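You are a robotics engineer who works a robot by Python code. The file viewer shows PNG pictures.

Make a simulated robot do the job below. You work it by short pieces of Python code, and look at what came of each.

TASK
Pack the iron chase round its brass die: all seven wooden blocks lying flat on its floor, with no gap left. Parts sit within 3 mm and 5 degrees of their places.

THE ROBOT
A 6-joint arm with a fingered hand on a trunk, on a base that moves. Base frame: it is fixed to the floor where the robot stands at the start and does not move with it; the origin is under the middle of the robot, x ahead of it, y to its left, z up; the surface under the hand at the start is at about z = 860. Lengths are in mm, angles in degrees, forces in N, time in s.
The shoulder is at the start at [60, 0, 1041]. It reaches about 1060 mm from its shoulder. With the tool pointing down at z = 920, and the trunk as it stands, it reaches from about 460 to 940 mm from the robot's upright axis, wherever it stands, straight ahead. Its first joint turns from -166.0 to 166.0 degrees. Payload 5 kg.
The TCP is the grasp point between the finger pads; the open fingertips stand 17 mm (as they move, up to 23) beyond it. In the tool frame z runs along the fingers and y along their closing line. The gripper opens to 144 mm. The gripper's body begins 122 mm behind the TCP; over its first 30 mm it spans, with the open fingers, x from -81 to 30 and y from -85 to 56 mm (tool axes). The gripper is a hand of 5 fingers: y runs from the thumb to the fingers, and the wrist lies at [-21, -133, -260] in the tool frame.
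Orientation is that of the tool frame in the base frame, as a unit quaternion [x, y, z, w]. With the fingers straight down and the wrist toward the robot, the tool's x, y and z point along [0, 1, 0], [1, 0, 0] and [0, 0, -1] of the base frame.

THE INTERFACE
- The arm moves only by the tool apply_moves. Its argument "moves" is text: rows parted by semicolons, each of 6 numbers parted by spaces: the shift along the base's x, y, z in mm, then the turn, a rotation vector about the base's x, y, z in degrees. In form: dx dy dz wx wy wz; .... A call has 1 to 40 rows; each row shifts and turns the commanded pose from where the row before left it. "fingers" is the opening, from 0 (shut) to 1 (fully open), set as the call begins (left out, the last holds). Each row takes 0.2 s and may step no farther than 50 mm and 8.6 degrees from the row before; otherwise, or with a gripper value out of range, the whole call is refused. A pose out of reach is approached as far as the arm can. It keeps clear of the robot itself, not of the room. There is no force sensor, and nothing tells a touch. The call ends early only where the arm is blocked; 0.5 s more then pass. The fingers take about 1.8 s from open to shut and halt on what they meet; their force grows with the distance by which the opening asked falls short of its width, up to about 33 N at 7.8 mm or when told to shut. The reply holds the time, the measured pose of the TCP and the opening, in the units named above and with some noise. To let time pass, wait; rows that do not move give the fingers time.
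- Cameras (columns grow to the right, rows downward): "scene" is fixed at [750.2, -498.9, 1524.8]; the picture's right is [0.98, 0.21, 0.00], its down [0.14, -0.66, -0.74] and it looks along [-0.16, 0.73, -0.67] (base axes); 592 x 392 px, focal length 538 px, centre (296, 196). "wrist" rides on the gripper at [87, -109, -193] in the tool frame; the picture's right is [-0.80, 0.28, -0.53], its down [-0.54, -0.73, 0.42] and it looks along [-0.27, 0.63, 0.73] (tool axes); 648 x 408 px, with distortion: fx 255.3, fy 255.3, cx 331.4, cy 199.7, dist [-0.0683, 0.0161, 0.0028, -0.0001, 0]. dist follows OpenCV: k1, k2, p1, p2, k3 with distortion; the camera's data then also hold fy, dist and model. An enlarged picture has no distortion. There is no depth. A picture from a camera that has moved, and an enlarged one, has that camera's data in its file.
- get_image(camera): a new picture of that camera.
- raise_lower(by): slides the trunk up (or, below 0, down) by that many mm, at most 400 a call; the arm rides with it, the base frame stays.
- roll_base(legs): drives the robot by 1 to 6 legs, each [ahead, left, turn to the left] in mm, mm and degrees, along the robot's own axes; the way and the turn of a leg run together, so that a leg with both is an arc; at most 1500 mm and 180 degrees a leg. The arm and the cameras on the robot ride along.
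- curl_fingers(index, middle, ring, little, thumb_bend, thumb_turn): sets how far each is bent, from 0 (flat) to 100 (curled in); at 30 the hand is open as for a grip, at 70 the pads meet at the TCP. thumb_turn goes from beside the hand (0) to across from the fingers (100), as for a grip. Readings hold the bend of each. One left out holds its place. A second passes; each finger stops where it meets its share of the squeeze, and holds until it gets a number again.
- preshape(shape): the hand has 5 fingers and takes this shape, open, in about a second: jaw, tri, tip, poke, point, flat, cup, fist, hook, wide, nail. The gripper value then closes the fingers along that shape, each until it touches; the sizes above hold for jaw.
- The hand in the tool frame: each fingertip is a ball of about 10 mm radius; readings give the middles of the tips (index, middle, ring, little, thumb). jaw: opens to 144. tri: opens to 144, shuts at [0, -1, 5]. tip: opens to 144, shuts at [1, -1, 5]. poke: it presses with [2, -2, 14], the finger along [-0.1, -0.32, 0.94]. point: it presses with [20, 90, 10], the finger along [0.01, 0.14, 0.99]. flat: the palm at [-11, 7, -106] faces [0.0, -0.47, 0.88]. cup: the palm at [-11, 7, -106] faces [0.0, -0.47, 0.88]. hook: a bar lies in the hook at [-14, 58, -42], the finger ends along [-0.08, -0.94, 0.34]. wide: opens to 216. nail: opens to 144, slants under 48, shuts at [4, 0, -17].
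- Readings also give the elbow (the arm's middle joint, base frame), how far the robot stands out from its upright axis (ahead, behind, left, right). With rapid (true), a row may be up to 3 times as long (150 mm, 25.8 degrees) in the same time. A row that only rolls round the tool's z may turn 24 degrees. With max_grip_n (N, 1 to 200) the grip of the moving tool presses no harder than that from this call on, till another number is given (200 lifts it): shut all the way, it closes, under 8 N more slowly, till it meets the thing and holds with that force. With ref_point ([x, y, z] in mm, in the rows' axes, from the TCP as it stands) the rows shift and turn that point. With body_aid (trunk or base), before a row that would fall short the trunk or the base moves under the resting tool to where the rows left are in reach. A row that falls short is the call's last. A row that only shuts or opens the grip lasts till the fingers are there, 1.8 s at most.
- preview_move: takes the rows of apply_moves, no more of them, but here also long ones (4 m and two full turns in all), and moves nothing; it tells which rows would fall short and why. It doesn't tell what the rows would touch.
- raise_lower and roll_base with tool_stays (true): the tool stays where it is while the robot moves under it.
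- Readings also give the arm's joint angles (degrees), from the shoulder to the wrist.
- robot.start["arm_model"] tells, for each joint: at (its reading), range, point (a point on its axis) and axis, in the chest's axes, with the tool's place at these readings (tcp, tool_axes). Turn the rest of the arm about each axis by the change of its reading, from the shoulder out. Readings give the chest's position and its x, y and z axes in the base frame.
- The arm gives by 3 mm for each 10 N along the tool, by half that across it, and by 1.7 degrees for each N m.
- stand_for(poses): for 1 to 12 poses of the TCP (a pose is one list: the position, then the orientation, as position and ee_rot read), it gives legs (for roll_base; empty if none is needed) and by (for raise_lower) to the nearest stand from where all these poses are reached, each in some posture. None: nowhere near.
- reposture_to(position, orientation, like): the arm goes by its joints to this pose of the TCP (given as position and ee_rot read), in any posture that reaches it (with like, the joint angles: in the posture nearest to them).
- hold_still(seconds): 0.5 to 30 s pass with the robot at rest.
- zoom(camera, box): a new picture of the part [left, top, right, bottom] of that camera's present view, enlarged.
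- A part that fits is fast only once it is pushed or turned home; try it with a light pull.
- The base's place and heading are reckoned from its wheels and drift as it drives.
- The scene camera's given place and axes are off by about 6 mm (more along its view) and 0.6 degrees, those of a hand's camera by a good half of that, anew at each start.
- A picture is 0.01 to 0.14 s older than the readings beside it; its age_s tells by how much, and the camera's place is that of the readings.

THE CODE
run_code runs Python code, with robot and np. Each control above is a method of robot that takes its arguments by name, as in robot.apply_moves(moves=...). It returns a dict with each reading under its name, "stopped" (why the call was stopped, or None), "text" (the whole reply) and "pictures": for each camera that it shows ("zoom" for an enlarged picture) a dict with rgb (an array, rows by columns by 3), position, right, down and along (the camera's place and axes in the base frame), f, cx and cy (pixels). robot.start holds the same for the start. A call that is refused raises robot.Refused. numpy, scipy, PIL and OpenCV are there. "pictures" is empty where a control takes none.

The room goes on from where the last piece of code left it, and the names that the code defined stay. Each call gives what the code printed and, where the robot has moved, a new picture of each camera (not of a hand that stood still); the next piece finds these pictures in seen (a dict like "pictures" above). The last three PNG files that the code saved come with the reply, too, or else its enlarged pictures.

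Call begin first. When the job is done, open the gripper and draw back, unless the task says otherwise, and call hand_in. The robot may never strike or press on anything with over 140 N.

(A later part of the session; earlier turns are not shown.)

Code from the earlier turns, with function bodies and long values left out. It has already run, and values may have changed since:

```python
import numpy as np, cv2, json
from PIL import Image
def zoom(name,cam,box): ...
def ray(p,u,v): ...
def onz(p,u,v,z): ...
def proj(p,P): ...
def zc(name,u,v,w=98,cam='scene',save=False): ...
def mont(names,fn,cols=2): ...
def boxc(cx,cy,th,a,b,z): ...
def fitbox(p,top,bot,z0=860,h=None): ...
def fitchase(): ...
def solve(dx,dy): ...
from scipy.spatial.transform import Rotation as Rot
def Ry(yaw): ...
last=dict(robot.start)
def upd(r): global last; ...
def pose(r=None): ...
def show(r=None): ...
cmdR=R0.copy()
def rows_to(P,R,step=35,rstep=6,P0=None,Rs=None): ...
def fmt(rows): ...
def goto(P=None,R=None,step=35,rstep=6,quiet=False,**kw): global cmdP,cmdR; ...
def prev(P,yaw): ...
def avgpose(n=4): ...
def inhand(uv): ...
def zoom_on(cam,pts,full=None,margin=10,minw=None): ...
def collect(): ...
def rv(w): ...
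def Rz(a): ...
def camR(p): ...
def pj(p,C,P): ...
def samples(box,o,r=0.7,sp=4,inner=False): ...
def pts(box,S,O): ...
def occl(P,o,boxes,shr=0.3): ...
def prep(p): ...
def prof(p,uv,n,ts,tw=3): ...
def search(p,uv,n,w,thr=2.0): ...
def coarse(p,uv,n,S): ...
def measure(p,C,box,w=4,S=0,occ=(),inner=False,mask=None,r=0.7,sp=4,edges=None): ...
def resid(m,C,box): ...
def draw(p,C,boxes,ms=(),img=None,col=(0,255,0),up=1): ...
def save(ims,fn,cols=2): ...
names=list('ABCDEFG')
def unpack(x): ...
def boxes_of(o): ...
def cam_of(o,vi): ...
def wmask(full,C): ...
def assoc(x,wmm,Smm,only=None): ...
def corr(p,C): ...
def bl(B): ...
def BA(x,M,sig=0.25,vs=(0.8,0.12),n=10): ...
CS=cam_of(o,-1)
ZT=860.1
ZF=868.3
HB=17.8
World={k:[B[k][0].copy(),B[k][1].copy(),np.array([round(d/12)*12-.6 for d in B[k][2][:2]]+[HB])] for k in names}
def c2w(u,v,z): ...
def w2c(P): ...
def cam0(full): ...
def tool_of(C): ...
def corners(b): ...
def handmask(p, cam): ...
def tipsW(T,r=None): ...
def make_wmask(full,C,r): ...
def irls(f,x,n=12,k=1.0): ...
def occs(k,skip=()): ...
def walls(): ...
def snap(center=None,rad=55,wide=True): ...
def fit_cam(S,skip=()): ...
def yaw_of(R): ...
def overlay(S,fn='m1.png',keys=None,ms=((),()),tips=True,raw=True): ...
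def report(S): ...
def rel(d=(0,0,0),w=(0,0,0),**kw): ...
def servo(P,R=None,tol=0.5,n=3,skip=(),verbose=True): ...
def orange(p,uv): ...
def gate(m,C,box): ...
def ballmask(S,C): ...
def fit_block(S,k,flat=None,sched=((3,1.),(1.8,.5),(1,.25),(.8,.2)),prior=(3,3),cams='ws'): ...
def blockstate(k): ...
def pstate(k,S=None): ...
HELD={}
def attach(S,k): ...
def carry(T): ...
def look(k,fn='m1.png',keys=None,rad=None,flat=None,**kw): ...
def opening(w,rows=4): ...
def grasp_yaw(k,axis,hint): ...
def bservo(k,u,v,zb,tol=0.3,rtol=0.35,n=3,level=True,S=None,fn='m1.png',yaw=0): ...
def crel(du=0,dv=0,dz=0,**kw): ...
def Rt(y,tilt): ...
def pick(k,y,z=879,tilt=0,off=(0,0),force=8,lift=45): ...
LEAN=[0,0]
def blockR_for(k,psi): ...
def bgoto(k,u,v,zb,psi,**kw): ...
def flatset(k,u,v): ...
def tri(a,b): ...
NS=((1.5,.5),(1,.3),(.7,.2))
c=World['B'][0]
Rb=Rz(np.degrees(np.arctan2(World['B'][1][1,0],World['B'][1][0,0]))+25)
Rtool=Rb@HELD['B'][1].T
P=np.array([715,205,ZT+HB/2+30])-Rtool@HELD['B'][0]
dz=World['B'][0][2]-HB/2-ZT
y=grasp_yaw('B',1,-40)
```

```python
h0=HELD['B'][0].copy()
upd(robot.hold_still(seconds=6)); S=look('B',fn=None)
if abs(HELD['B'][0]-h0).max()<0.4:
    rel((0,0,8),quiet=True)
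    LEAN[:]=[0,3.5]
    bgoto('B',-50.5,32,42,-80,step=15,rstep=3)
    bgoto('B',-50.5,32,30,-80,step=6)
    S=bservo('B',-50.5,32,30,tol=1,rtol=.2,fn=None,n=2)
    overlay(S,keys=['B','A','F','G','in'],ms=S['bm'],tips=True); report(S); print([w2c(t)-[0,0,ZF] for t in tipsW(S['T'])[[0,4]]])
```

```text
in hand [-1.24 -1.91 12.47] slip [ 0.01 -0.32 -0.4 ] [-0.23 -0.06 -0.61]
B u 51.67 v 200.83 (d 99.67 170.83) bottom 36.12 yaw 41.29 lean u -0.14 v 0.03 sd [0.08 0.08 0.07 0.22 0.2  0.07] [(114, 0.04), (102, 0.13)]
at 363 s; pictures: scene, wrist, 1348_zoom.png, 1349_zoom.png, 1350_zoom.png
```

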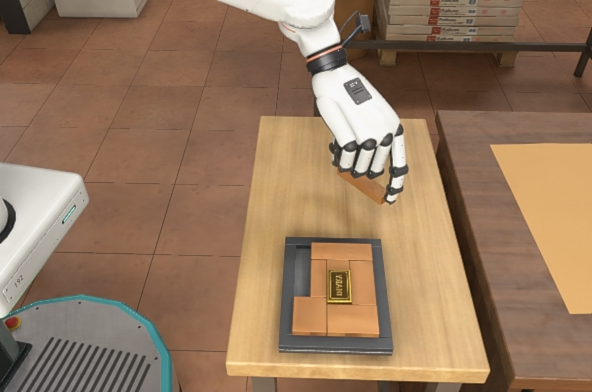

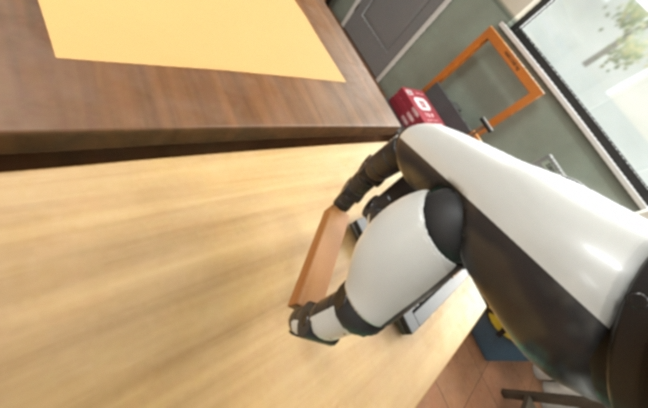

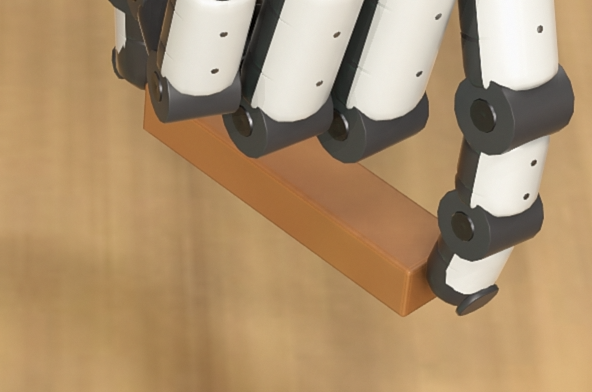

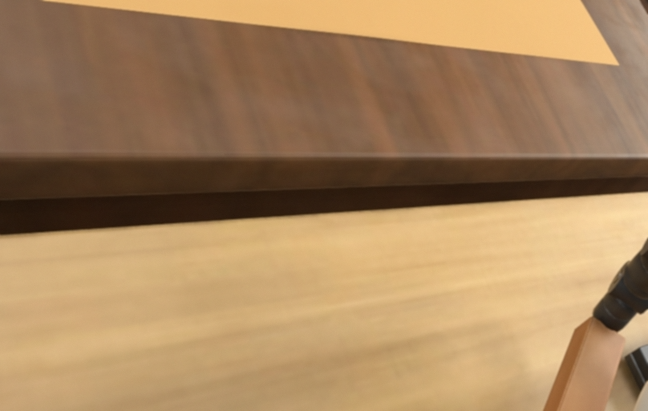

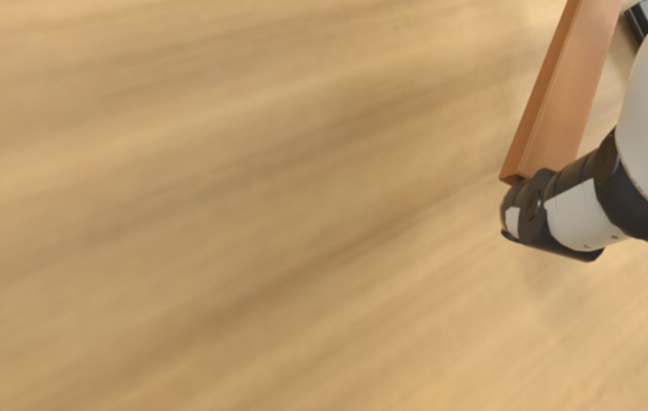

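```python
for i in range(3):
    upd(robot.hold_still(seconds=4)); S=look('B',fn='m1.png' if i==2 else None); tp=(tipsW(S['T'])-World['B'][0])@World['B'][1]; print('tips on block',tp[0],tp[4],last['fingertips'][0],last['fingertips'][4])
```

```text
in hand [-0.78 -1.77 12.55] slip [0.47 0.14 0.08] [-0.07  0.34  0.47]
B u 52.05 v 201.08 (d 100.05 171.08) bottom 36.06 yaw 40.85 lean u -0.45 v -0.15 sd [0.09 0.09 0.07 0.21 0.2  0.07] [(112, 0.05), (101, 0.13)]
tips on block [  2.08 -61.03   6.44] [ 0.94 62.27  6.84] [1.1, 59.3, 6.4] [0.3, -64.0, 5.4]
in hand [-0.77 -1.79 12.57] slip [ 0.   -0.01  0.02] [-0.03  0.05 -0.01]
B u 52.07 v 201.06 (d 100.07 171.06) bottom 36.04 yaw 40.84 lean u -0.50 v -0.16 sd [0.08 0.08 0.07 0.21 0.2  0.07] [(112, 0.05), (100, 0.12)]
tips on block [  2.08 -61.05   6.44] [ 0.95 62.25  6.89] [1.1, 59.3, 6.4] [0.3, -64.0, 5.4]
in hand [-0.77 -1.8  12.53] slip [ 0.   -0.01 -0.04] [ 0.03 -0.18  0.  ]
B u 52.08 v 201.05 (d 100.08 171.05) bottom 36.07 yaw 40.83 lean u -0.35 v -0.06 sd [0.08 0.08 0.07 0.22 0.21 0.07] [(112, 0.04), (100, 0.1)]
tips on block [  2.06 -61.06   6.43] [ 0.92 62.24  6.82] [1.1, 59.3, 6.4] [0.3, -64.0, 5.4]
at 377 s; pictures: scene, wrist, m1.png
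```

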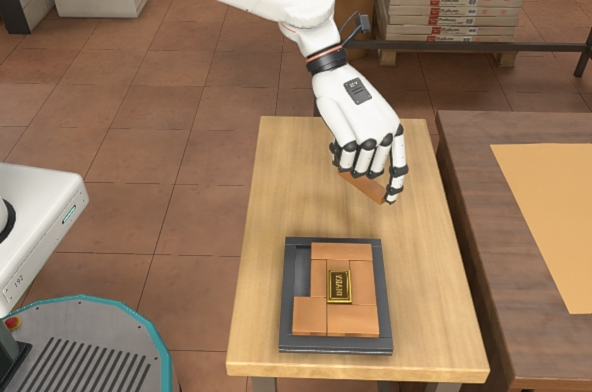

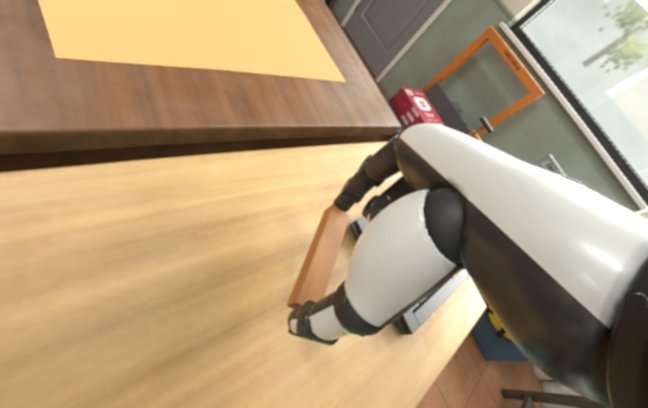

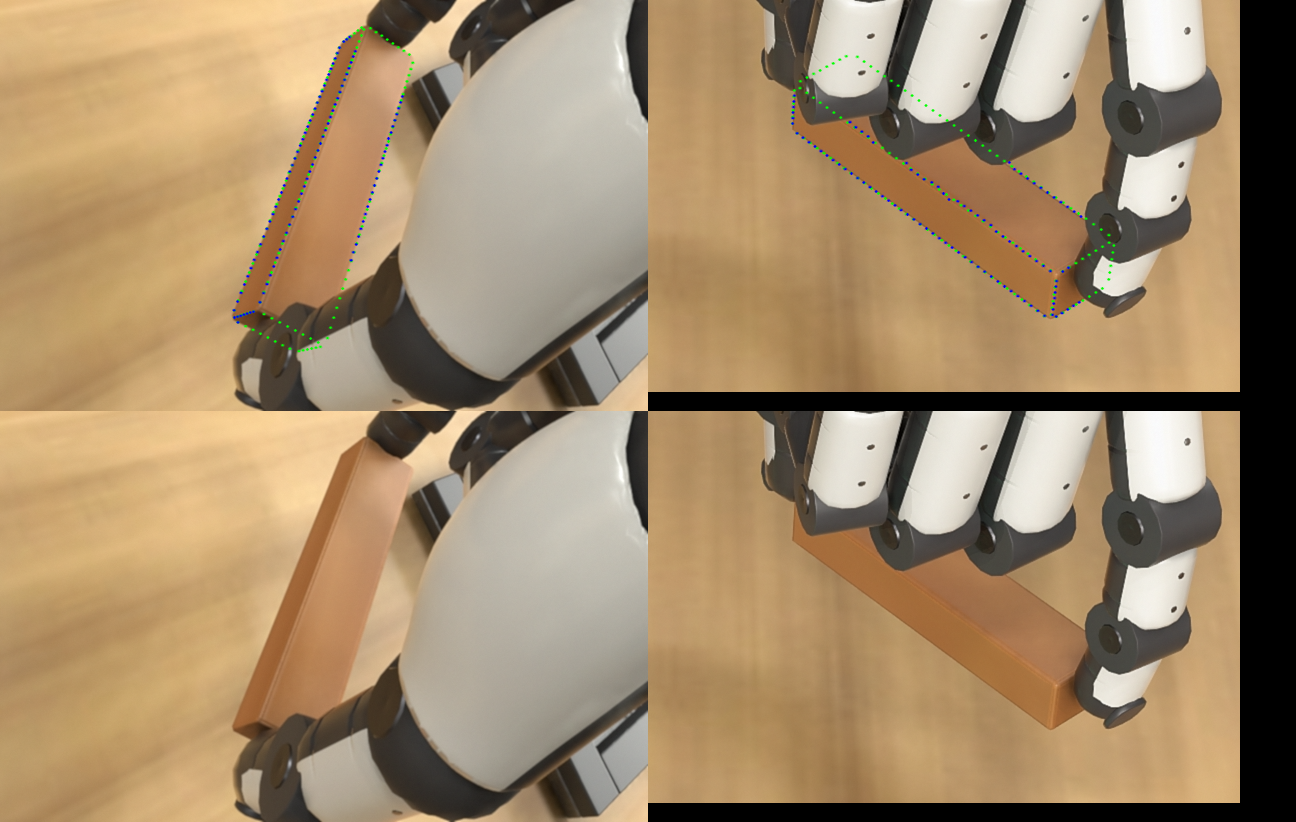

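```python
rel((0,0,8),quiet=True)
LEAN[:]=[0,3.5]
bgoto('B',-50.5,32,42,-80,step=15,rstep=3)
bgoto('B',-50.5,32,30,-80,step=6)
S=bservo('B',-50.5,32,30,tol=1,rtol=.2,fn=None,n=2)
overlay(S,keys=['B','A','F','G','in'],ms=S['bm'],tips=True); report(S); print([w2c(t)-[0,0,ZF] for t in tipsW(S['T'])[[0,4]]])
```

```text
at [642.6  23.7 933.7] err [-0.89  1.31  1.88] rot err [ 0.22  0.16 -0.3 ] w 104.4
at [643.7  23.1 922.8] err [0.21 0.71 2.98] rot err [ 0.09  0.39 -0.19] w 104.4
in hand [-0.9  -1.55 13.13] slip [-0.13  0.25  0.6 ] [-0.34 -0.4  -0.06]
B u -51.80 v 32.46 (d -3.80 2.46) bottom 32.85 yaw -0.13 lean u 0.88 v 3.51 sd [0.08 0.24 0.26 0.41 0.3  0.15] [(118, 0.04), (29, 0.03)]
in hand [-0.86 -1.72 13.04] slip [ 0.04 -0.17 -0.09] [0.24 0.13 0.1 ]
B u -50.65 v 31.96 (d -2.65 1.96) bottom 30.32 yaw -0.23 lean u -0.17 v 3.30 sd [0.09 0.29 0.32 0.51 0.3  0.17] [(117, 0.05), (28, 0.03)]
in hand [-0.89 -1.66 12.99] slip [-0.03  0.07 -0.04] [-0.13 -0.27 -0.1 ]
B u -50.27 v 31.49 (d -2.27 1.49) bottom 29.52 yaw 0.36 lean u 0.10 v 3.92 sd [0.09 0.27 0.29 0.46 0.3  0.15] [(117, 0.04), (29, 0.05)]
tool(vis) [643.8   22.14 919.81] vs cmd [-1.03 -0.11  3.14] rot [-0.05  0.27 -0.04] | vs read [-1.7  -0.26  0.81] | cam corr [-0.64 -0.06  1.19  0.05  0.12 -0.03] sd [0.08 0.06 0.15]
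[array([-47.81, -28.85,  49.24]), array([-49.61,  94.21,  41.68])]
at 384 s; pictures: scene, wrist, m1.png
```

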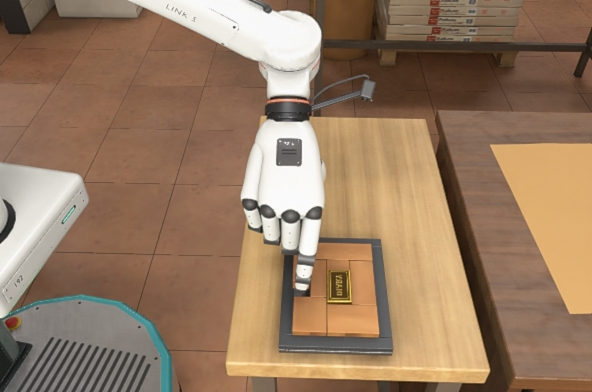

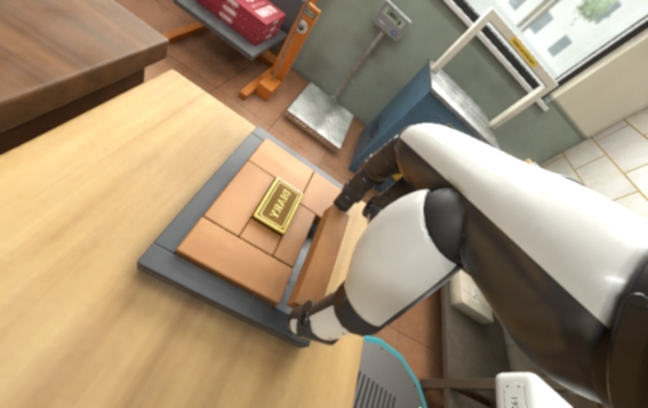

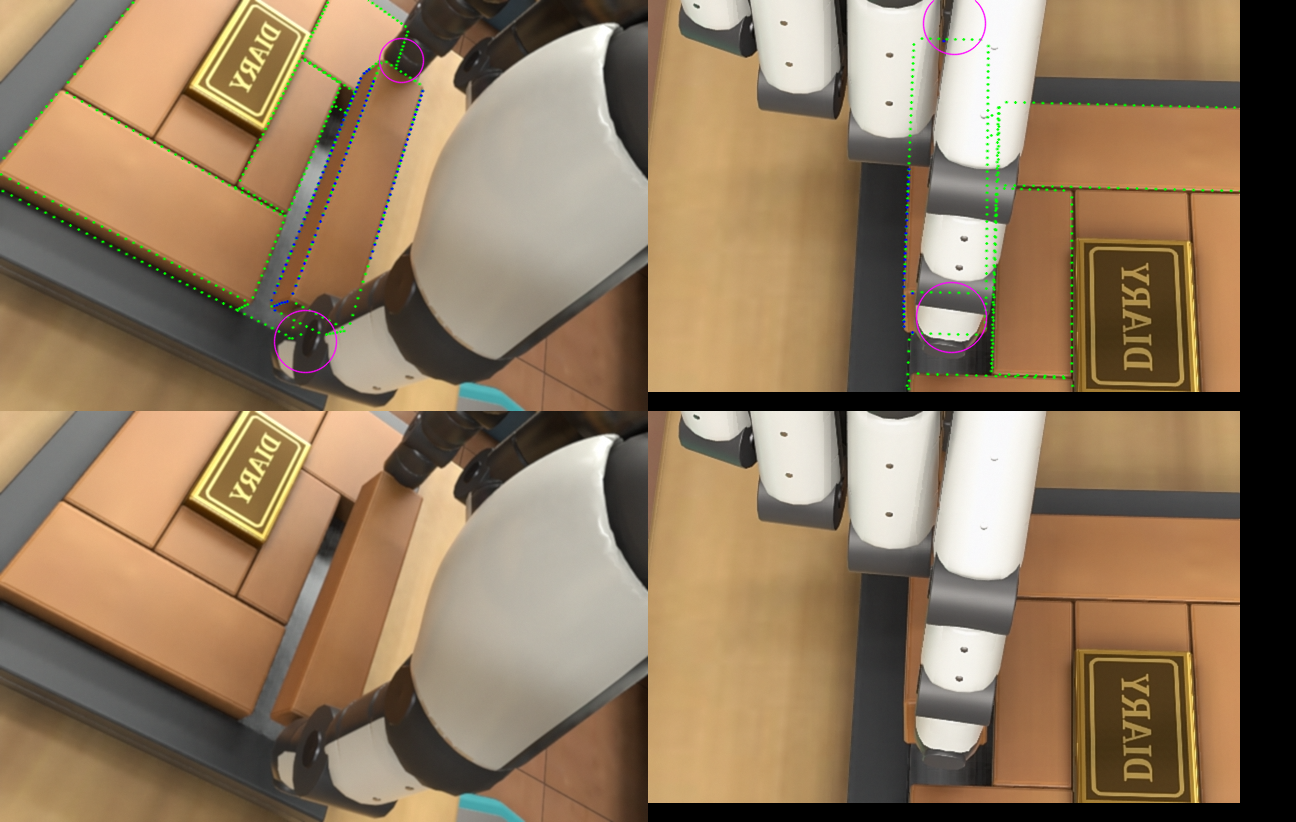

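```python
LEAN[:]=[0,1.5]
def bmove(k,u,v,zb,step=1.5,rot=True,yawfix=True):
    b=World[k]; Rb=blockR_for(k,yaw_of(cmdR)); e=c2w(u,v,ZF+zb+HB/2)-b[0]
    w=Rot.from_matrix(Rb@b[1].T).as_rotvec(degrees=True) if rot else np.zeros(3)
    if not yawfix: w[2]=0
    d=S['T'][0]-b[0]; rel(e+rv(w)@d-d,w,quiet=True,step=step,rstep=0.7)
def st():
    s=blockstate('B'); h=53.7*np.sin(np.radians(s['tv'])); print('   ends: near %.1f far %.1f'%(s['zb']+h,s['zb']-h),[w2c(t)-[0,0,ZF] for t in tipsW(S['T'])[[0,4]]]); return s
bmove('B',-50.3,32,20,step=3); S=look('B',prior=(.5,.8),fn=None,sched=NS); st()
bmove('B',-50.3,32,13.5); S=look('B',prior=(.5,.8),fn=None,sched=NS); st()
overlay(S,keys=['B','A','F','G','in'],ms=S['bm'],tips=False)
```

```text
in hand [-0.84 -1.7  13.04] slip [ 0.06 -0.04  0.05] [ 0.08  0.17 -0.02]
B u -50.92 v 32.45 (d -2.92 2.45) bottom 18.58 yaw 0.04 lean u -0.29 v 1.44 sd [0.07 0.19 0.22 0.33 0.28 0.11] [(116, 0.03), (28, 0.04)]
   ends: near 19.9 far 17.2 [array([-48.94, -28.34,  35.82]), array([-49.96,  94.94,  33.41])]
in hand [-0.91 -1.68 13.09] slip [-0.08  0.02  0.05] [-0.03 -0.23 -0.01]
B u -50.74 v 31.76 (d -2.74 1.76) bottom 13.75 yaw 0.02 lean u -0.01 v 1.46 sd [0.08 0.21 0.22 0.33 0.28 0.12] [(115, 0.04), (28, 0.06)]
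   ends: near 15.1 far 12.4 [array([-48.69, -29.01,  31.04]), array([-49.67,  94.27,  28.64])]
at 388 s; pictures: scene, wrist, m1.png
```

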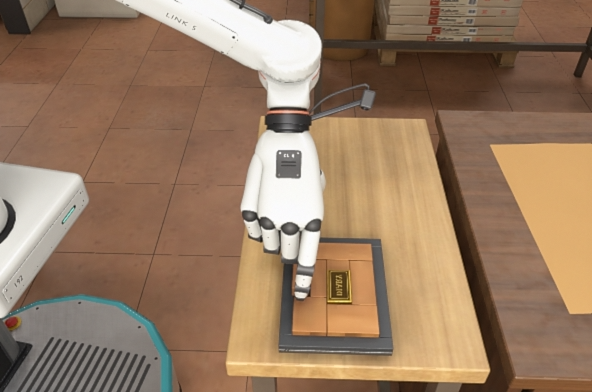

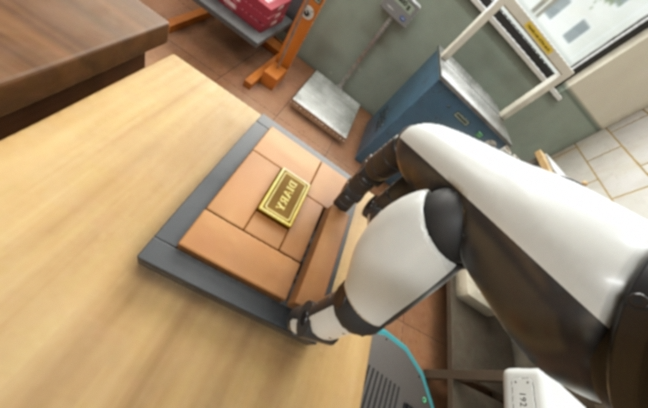

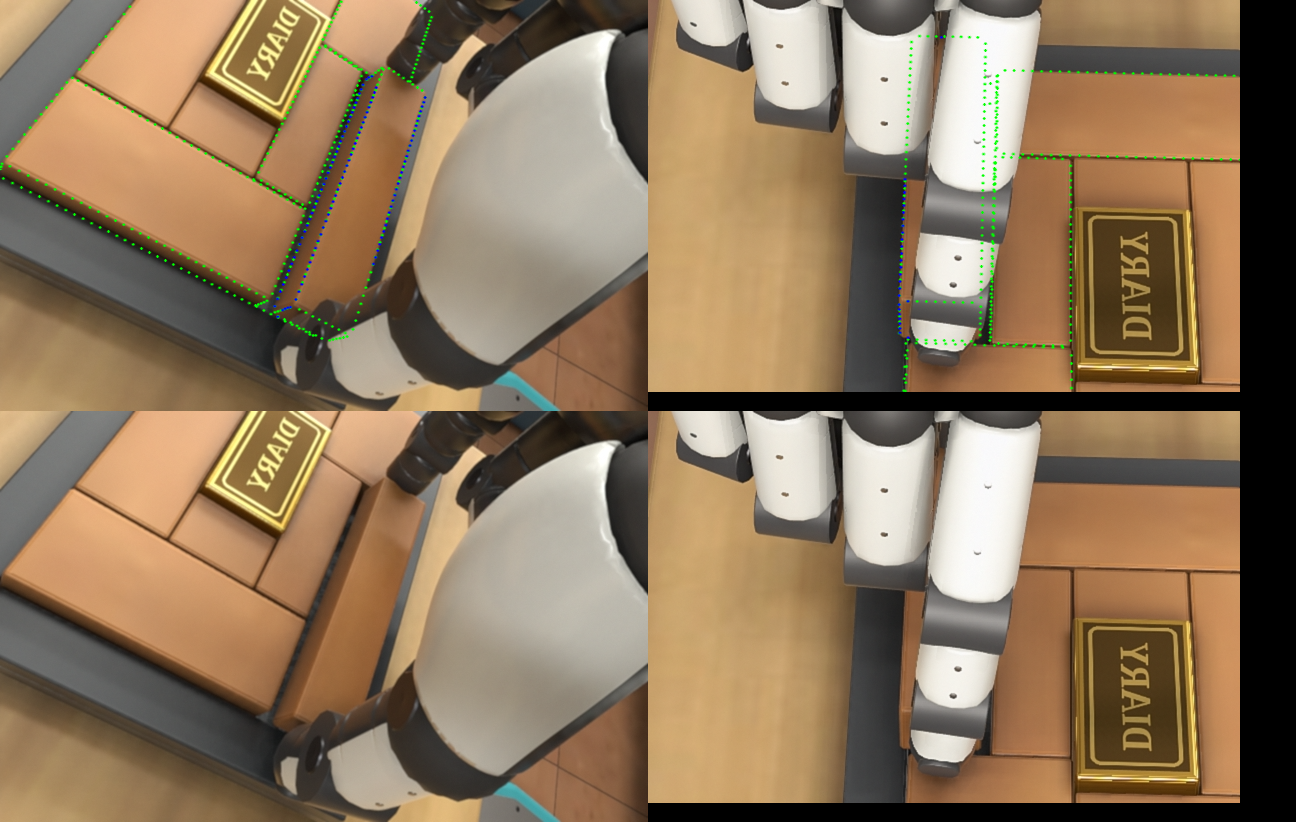

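```python
for i in range(4):
    s=blockstate('B')
    if s['u']>-48.0 and s['v']<30.0: break
    bmove('B',-47.4,29.4,13.2,step=1,rot=False); S=look('B',prior=(.5,.8),fn=None,sched=NS); st()
overlay(S,keys=['B','A','F','G','in'],ms=S['bm'],tips=False)
```

```text
in hand [-1.28 -1.6  12.95] slip [-0.37  0.08 -0.14] [-0.06 -1.   -0.01]
B u -47.19 v 30.20 (d 0.81 0.20) bottom 13.23 yaw 0.02 lean u 1.19 v 1.52 sd [0.11 0.26 0.26 0.41 0.49 0.15] [(76, 0.08), (26, 0.03)]
   ends: near 14.7 far 11.8 [array([-44.72, -30.49,  30.36]), array([-45.75,  92.79,  27.97])]
in hand [-1.44 -1.63 13.08] slip [-0.15 -0.03  0.13] [ 0.13 -0.15  0.1 ]
B u -47.32 v 29.77 (d 0.68 -0.23) bottom 13.26 yaw -0.03 lean u 1.33 v 1.34 sd [0.08 0.24 0.24 0.38 0.34 0.13] [(76, 0.1), (49, 0.07)]
   ends: near 14.5 far 12.0 [array([-44.65, -30.95,  30.47]), array([-45.79,  92.33,  28.2 ])]
at 390 s; pictures: scene, wrist, m1.png
```

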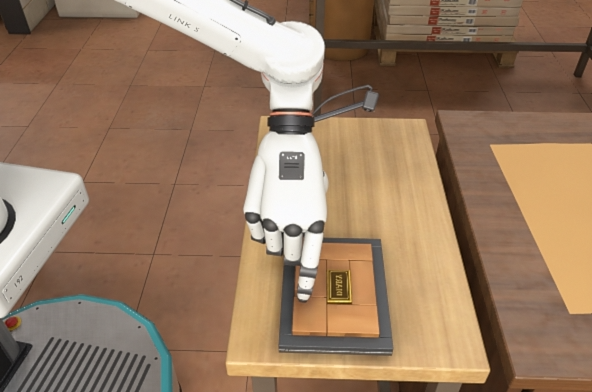

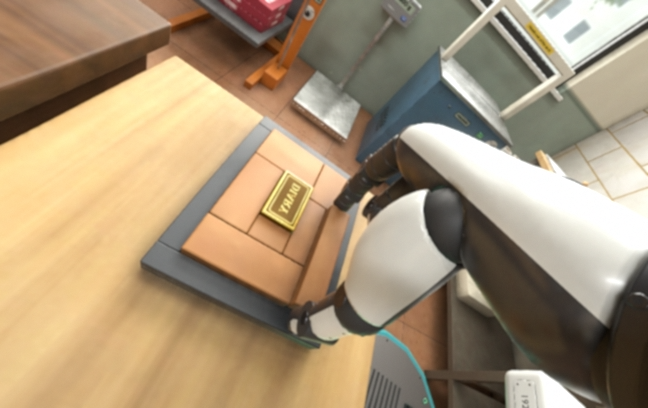

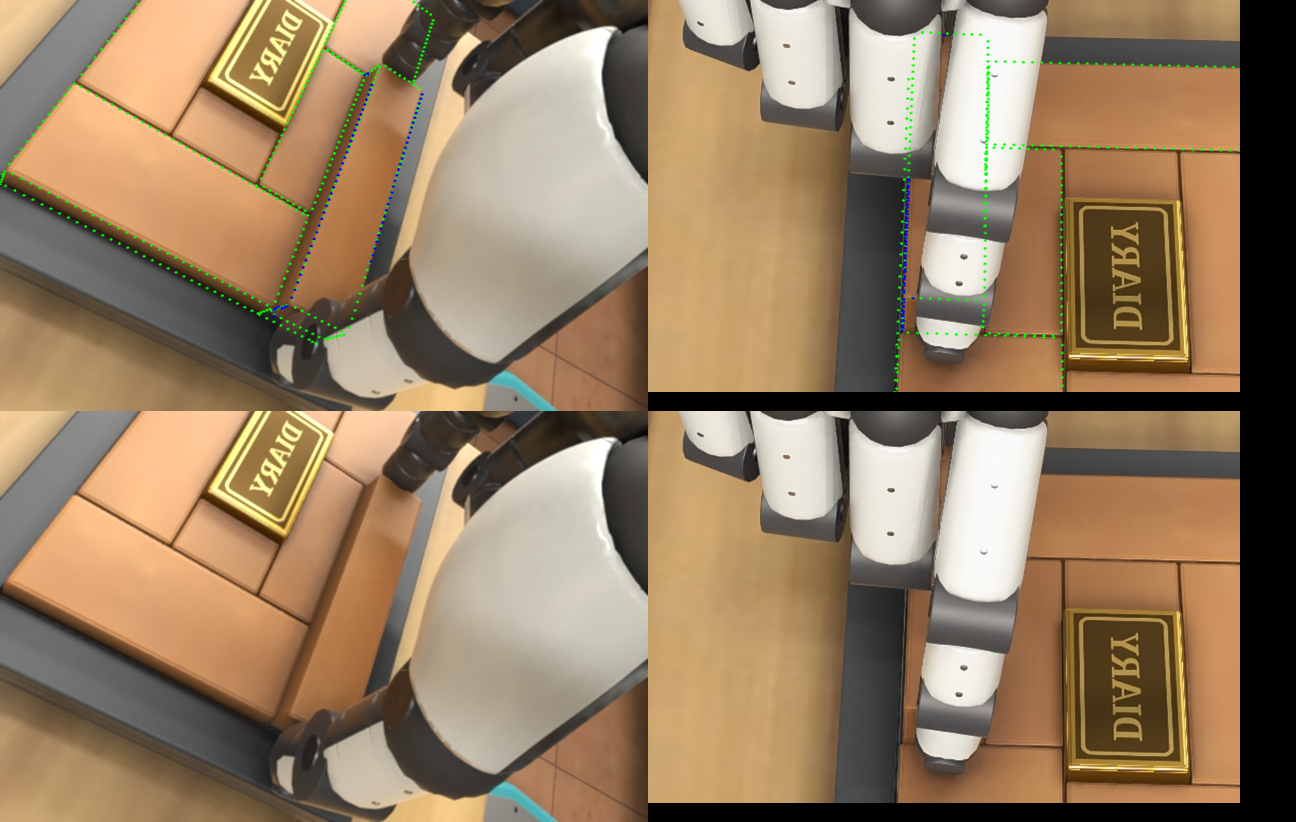

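```python
LEAN[:]=[blockstate('B')['tu'],3.1]
bmove('B',-47.4,29.4,10.4,step=1,yawfix=False); S=look('B',prior=(.5,.8),fn=None,sched=NS); st()
overlay(S,keys=['B','A','F','G','in'],ms=S['bm'],tips=False)
```

```text
in hand [-1.76 -1.78 13.27] slip [-0.33 -0.15  0.19] [ 0.45 -0.58 -0.03]
B u -48.06 v 29.71 (d -0.06 -0.29) bottom 10.20 yaw -0.32 lean u 2.10 v 2.71 sd [0.12 0.28 0.29 0.45 0.49 0.16] [(73, 0.05), (26, 0.13)]
   ends: near 12.7 far 7.7 [array([-45.31, -30.87,  29.54]), array([-46.51,  92.11,  25.54])]
at 392 s; pictures: scene, wrist, m1.png
```

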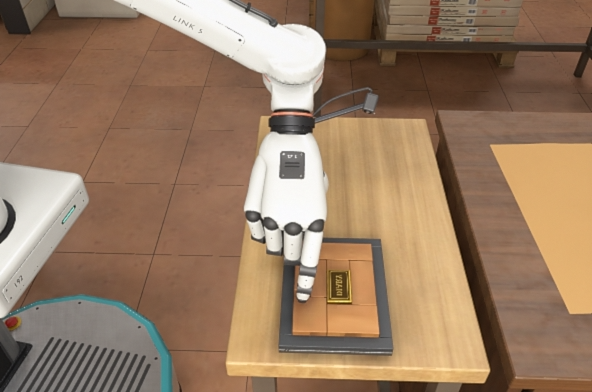

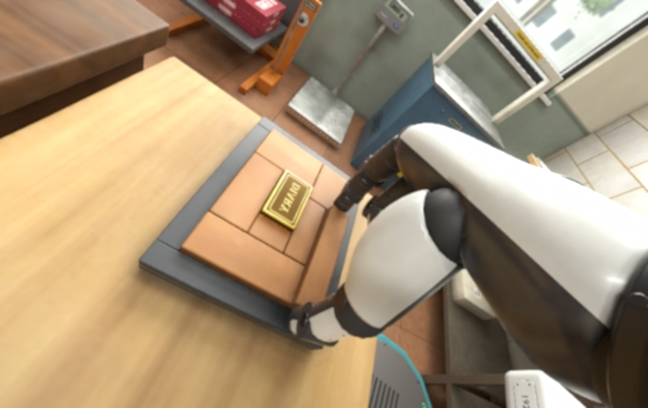

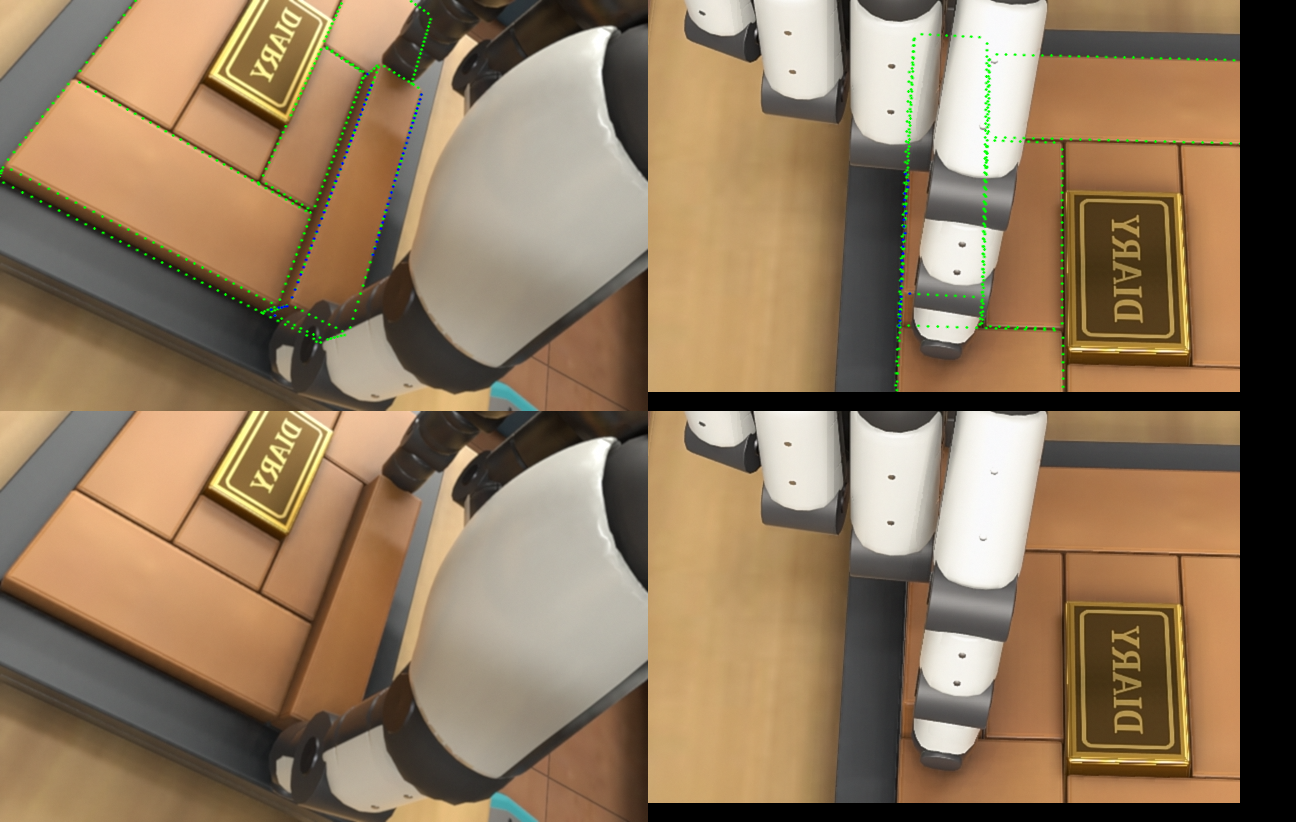

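```python
def closeups():
    sf=corr(robot.start['pictures']['scene'],CS); wf=corr(S['full'],S['C'])
    a=zoom_on('scene',np.array([c2w(-58,-10,ZF+12)]),sf,margin=5)
    b=zoom_on('wrist',np.array([c2w(-42,80,ZF+15)]),wf,margin=5)
    c=zoom_on('wrist',np.array([c2w(-45,-15,ZF+20)]),wf,margin=5)
    cr=lambda p,k:cv2.resize(p['rgb'][p['rgb'].shape[0]//2-100:p['rgb'].shape[0]//2+100,p['rgb'].shape[1]//2-100:p['rgb'].shape[1]//2+100],None,fx=k,fy=k,interpolation=cv2.INTER_CUBIC)
    g=lambda im:(255*(im/255.)**0.7).astype(np.uint8)
    save([g(cr(a,2.2)),g(cr(b,2.2)),g(cr(c,2.2))],'m2.png',cols=3)
closeups()
```

```text
at 392 s; pictures: m2.png
```

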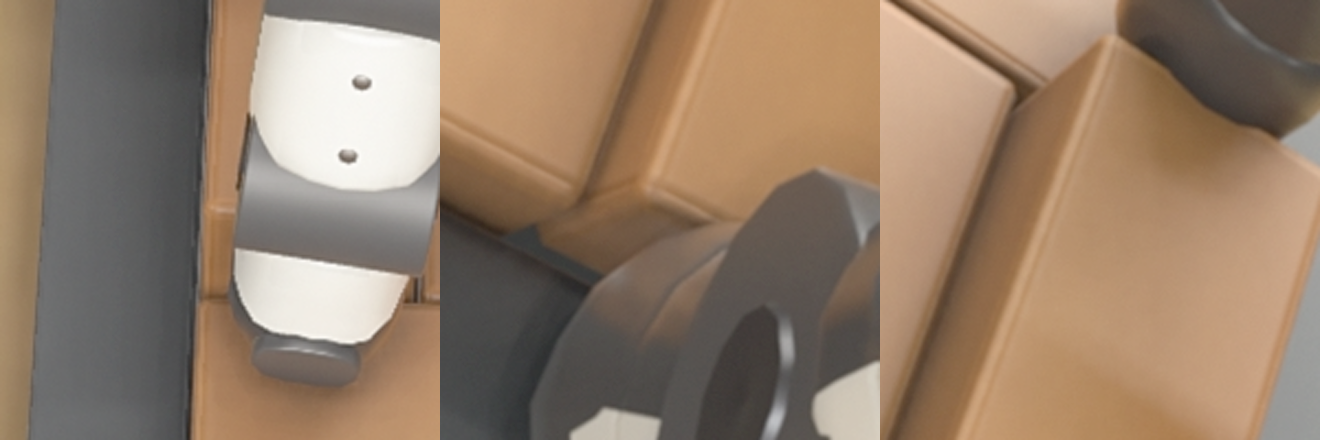

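```python
LEAN[:]=[blockstate('B')['tu']-0.7,3.7]
bmove('B',-47.7,29.6,9.3,step=1,yawfix=False); S=look('B',prior=(.5,.8),fn=None,sched=NS); s=st()
far=s['zb']-53.7*np.sin(np.radians(s['tv']))
if far<7.5 and -48.5<s['u']<-46.6 and s['v']<30.5:
    opening(118); HELD.clear()
    crel(0,0,12,step=4); crel(0,0,45,step=15)
    flatset('B',-47.8,29.9)
    goto(c2w(40,150,970),Ry(-40))
    sf=corr(robot.start['pictures']['scene'],CS)
    p=zoom_on('scene',corners(World['out']),sf,margin=4); Image.fromarray(p['rgb']).save('m2.png')
else: closeups()
```

```text
in hand [-1.66 -1.89 12.75] slip [ 0.1  -0.11 -0.52] [-0.36 -0.47 -0.17]
B u -47.53 v 29.72 (d 0.47 -0.28) bottom 10.75 yaw 0.19 lean u 1.92 v 3.69 sd [0.11 0.29 0.28 0.46 0.48 0.15] [(73, 0.04), (26, 0.06)]
   ends: near 14.2 far 7.3 [array([-44.55, -30.87,  30.24]), array([-46.59,  92.05,  24.94])]
opening 118.6 [[-0.3, 69.8, 6.2], [-12.3, -6.2, -67.1], [-0.8, -70.7, 3.7]]
at [708.8 157.7 973.7] err [-2.07  2.44  3.7 ] rot err [-0.35  0.21 -0.2 ] w 118.6
at 399 s; pictures: scene, wrist, m2.png
```

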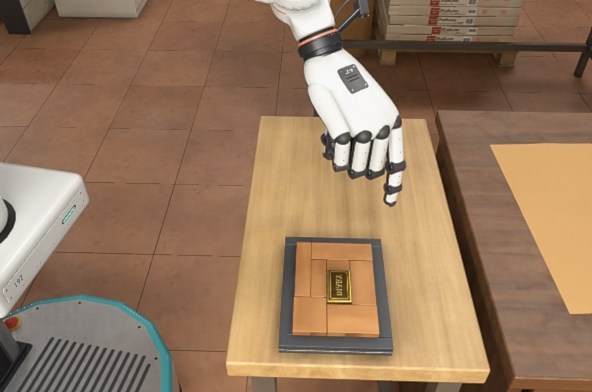

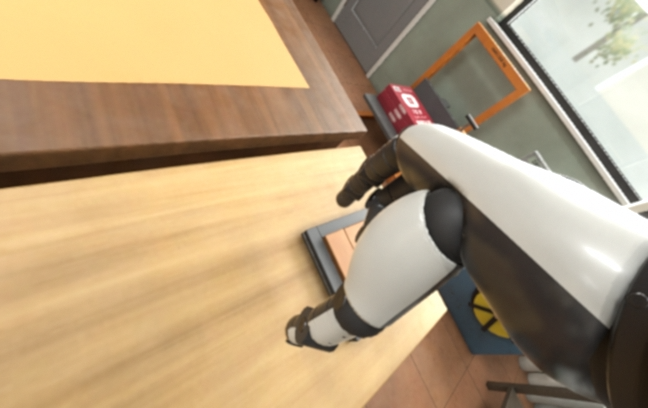

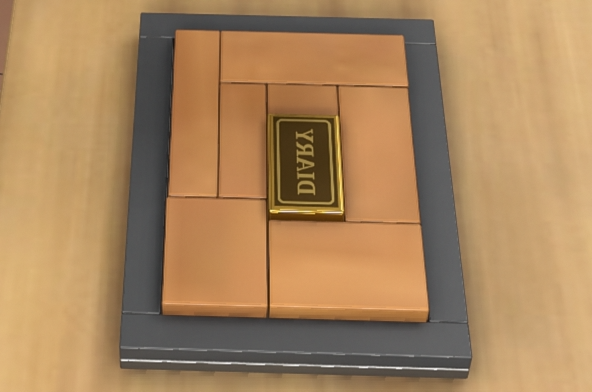

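```python
goto([700,-75,975],5)
S=snap(center=c2w(0,0,880),rad=105); fit_cam(S)
save([S['w']['rgb'],S['s']['rgb']],'m2.png')
wf=corr(S['full'],S['C']); Wz={k:zoom_on('wrist',corners(World[k]),wf,margin=6) for k in names}
S0=S
goto([640,200,1010],0)
sf=corr(robot.start['pictures']['scene'],CS)
for k in names:
    S=dict(S0,w=Wz[k],s=zoom_on('scene',corners(World[k]),sf,margin=6))
    fit_block(S,k,sched=NS[1:]+NS[2:],prior=(2,2)); pstate(k,S)
p=zoom_on('scene',corners(World['out']),sf,margin=4)
save([p['rgb'],draw(p,CS,[World['out'],World['die']])],'m1.png')
```

```text
at [697.7 -75.6 977.6] err [-2.3 -0.6  2.6] rot err [-0.24 -0.09 -0.22] w 118.6
at [ 640.7  201.6 1012.5] err [0.7 1.6 2.5] rot err [-0.08  0.08 -0.32] w 118.6
A u 12.64 v 65.60 (d 0.64 -0.40) bottom -0.45 yaw -0.12 lean u -0.12 v -0.00 sd [0.05 0.05 0.09 0.2  0.13 0.07] [(117, 0.04), (123, 0.05)]
B u -47.72 v 29.67 (d 0.28 -0.33) bottom -0.18 yaw -0.06 lean u 2.44 v -0.10 sd [0.09 0.08 0.16 0.2  0.52 0.07] [(103, 0.04), (97, 0.21)]
C u 5.97 v 35.59 (d -0.03 -0.41) bottom 0.70 yaw -0.00 lean u 0.05 v -1.61 sd [0.07 0.17 0.23 1.11 0.49 0.29] [(52, 0.08), (54, 0.08)]
D u 24.09 v -60.34 (d 0.09 -0.34) bottom -0.03 yaw 0.01 lean u -0.22 v -0.25 sd [0.05 0.06 0.09 0.23 0.17 0.12] [(85, 0.05), (127, 0.1)]
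E u 41.88 v 5.60 (d -0.12 -0.40) bottom 0.16 yaw 0.25 lean u 0.26 v -0.73 sd [0.08 0.08 0.12 0.17 0.39 0.14] [(72, 0.07), (65, 0.07)]
F u -23.97 v 11.55 (d 0.03 -0.45) bottom 0.14 yaw -0.19 lean u -1.99 v -0.93 sd [0.11 0.1  0.15 0.26 0.72 0.12] [(77, 0.13), (80, 0.11)]
G u -36.38 v -54.25 (d -0.38 -0.25) bottom 0.22 yaw 0.09 lean u 0.45 v -0.95 sd [0.06 0.06 0.11 0.22 0.33 0.12] [(94, 0.14), (94, 0.1)]
at 404 s; pictures: scene, wrist, m2.png, m1.png
```

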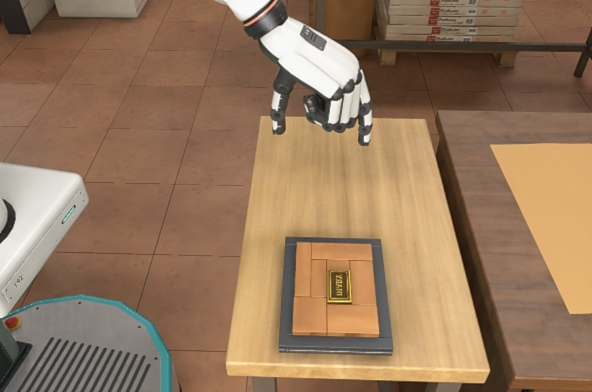

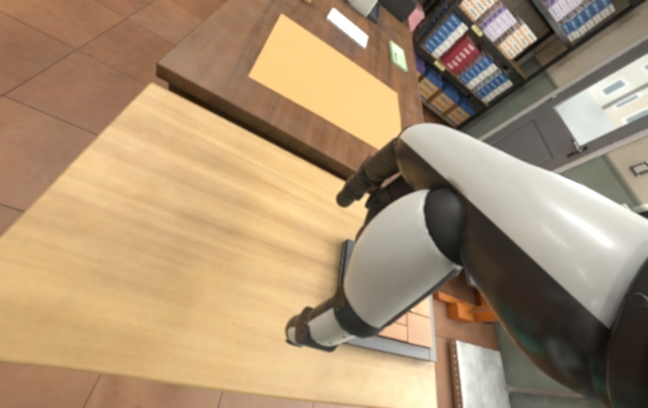

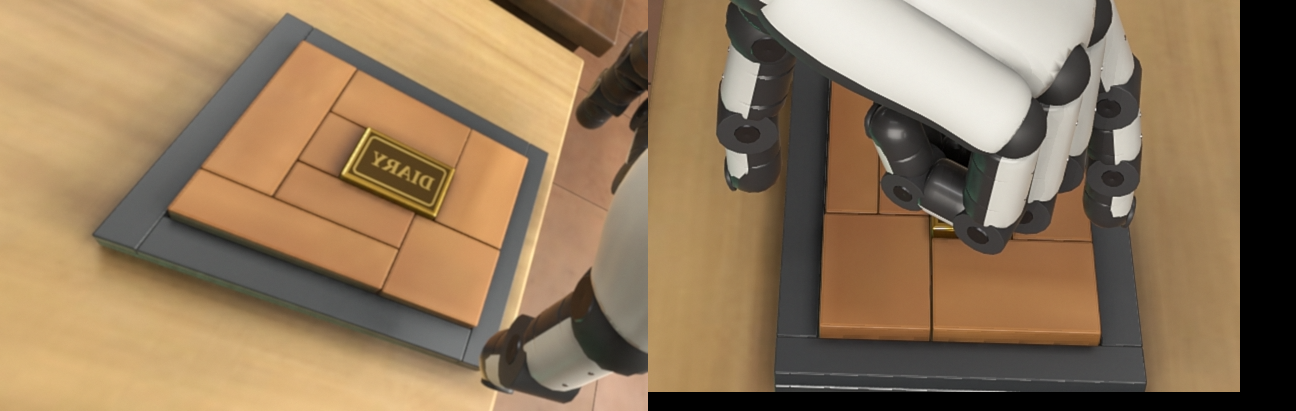

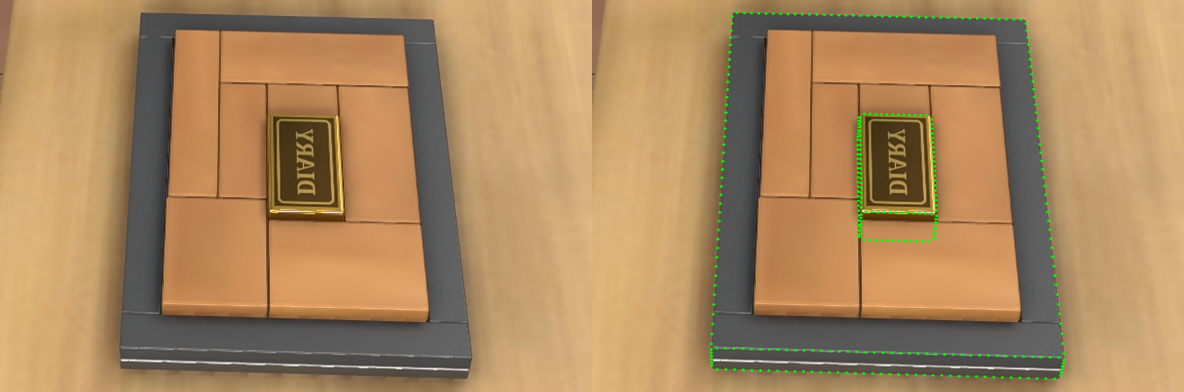

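```python
goto([540,150,1080],0,fingers=1)
upd(robot.hold_still(seconds=2))
sf=corr(robot.start['pictures']['scene'],CS)
a=zoom_on('scene',np.array([c2w(-30,62,ZF+18)]),sf,margin=5); b=zoom_on('scene',np.array([c2w(-30,-25,ZF+18)]),sf,margin=5)
save([a['rgb'],b['rgb'],Wz['B']['rgb'],Wz['G']['rgb']],'m1.png'); print(last['width'])
```

```text
at [ 541.9  150.4 1084.7] err [1.9 0.4 4.7] rot err [-0.16  0.   -0.32] w 137.2
137.2
at 409 s; pictures: scene, wrist, m1.png
```

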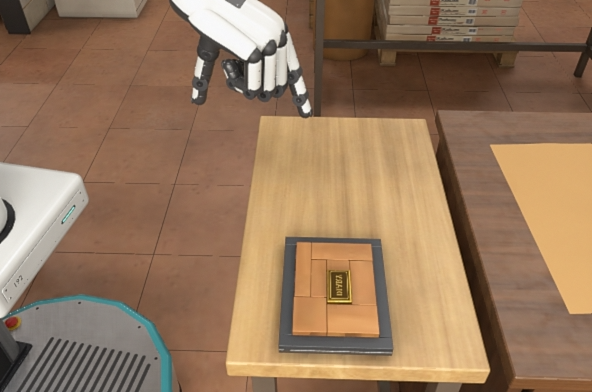

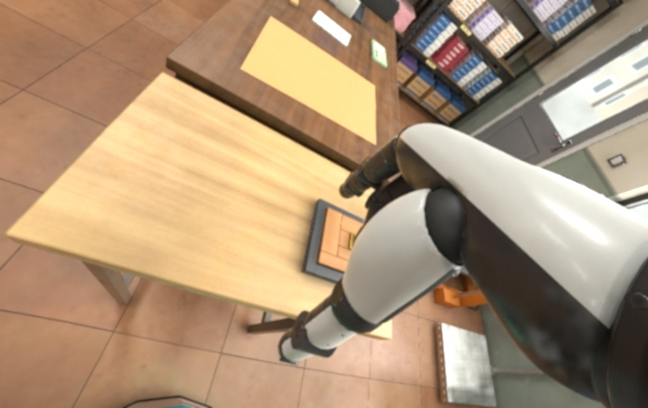

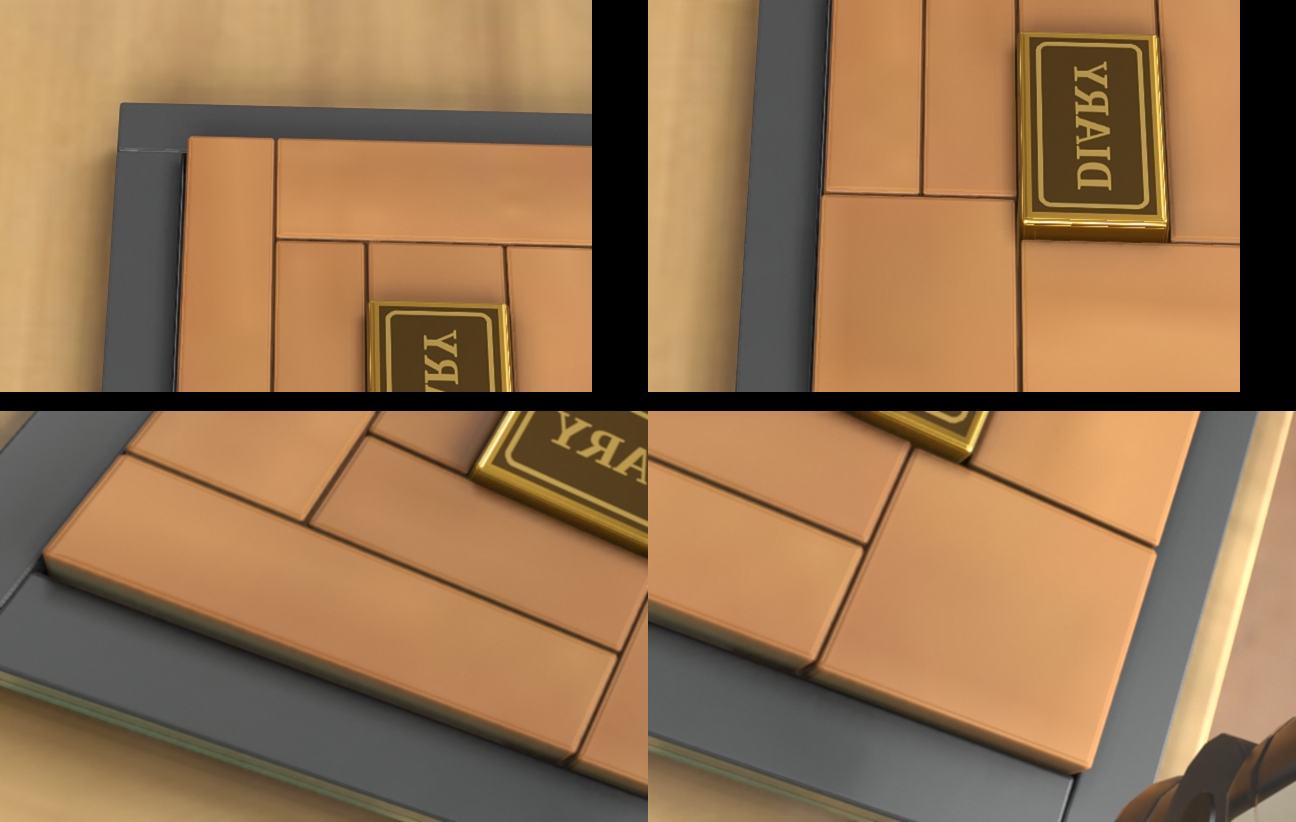

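Request:
hand_in()

```text
Handed in.
```

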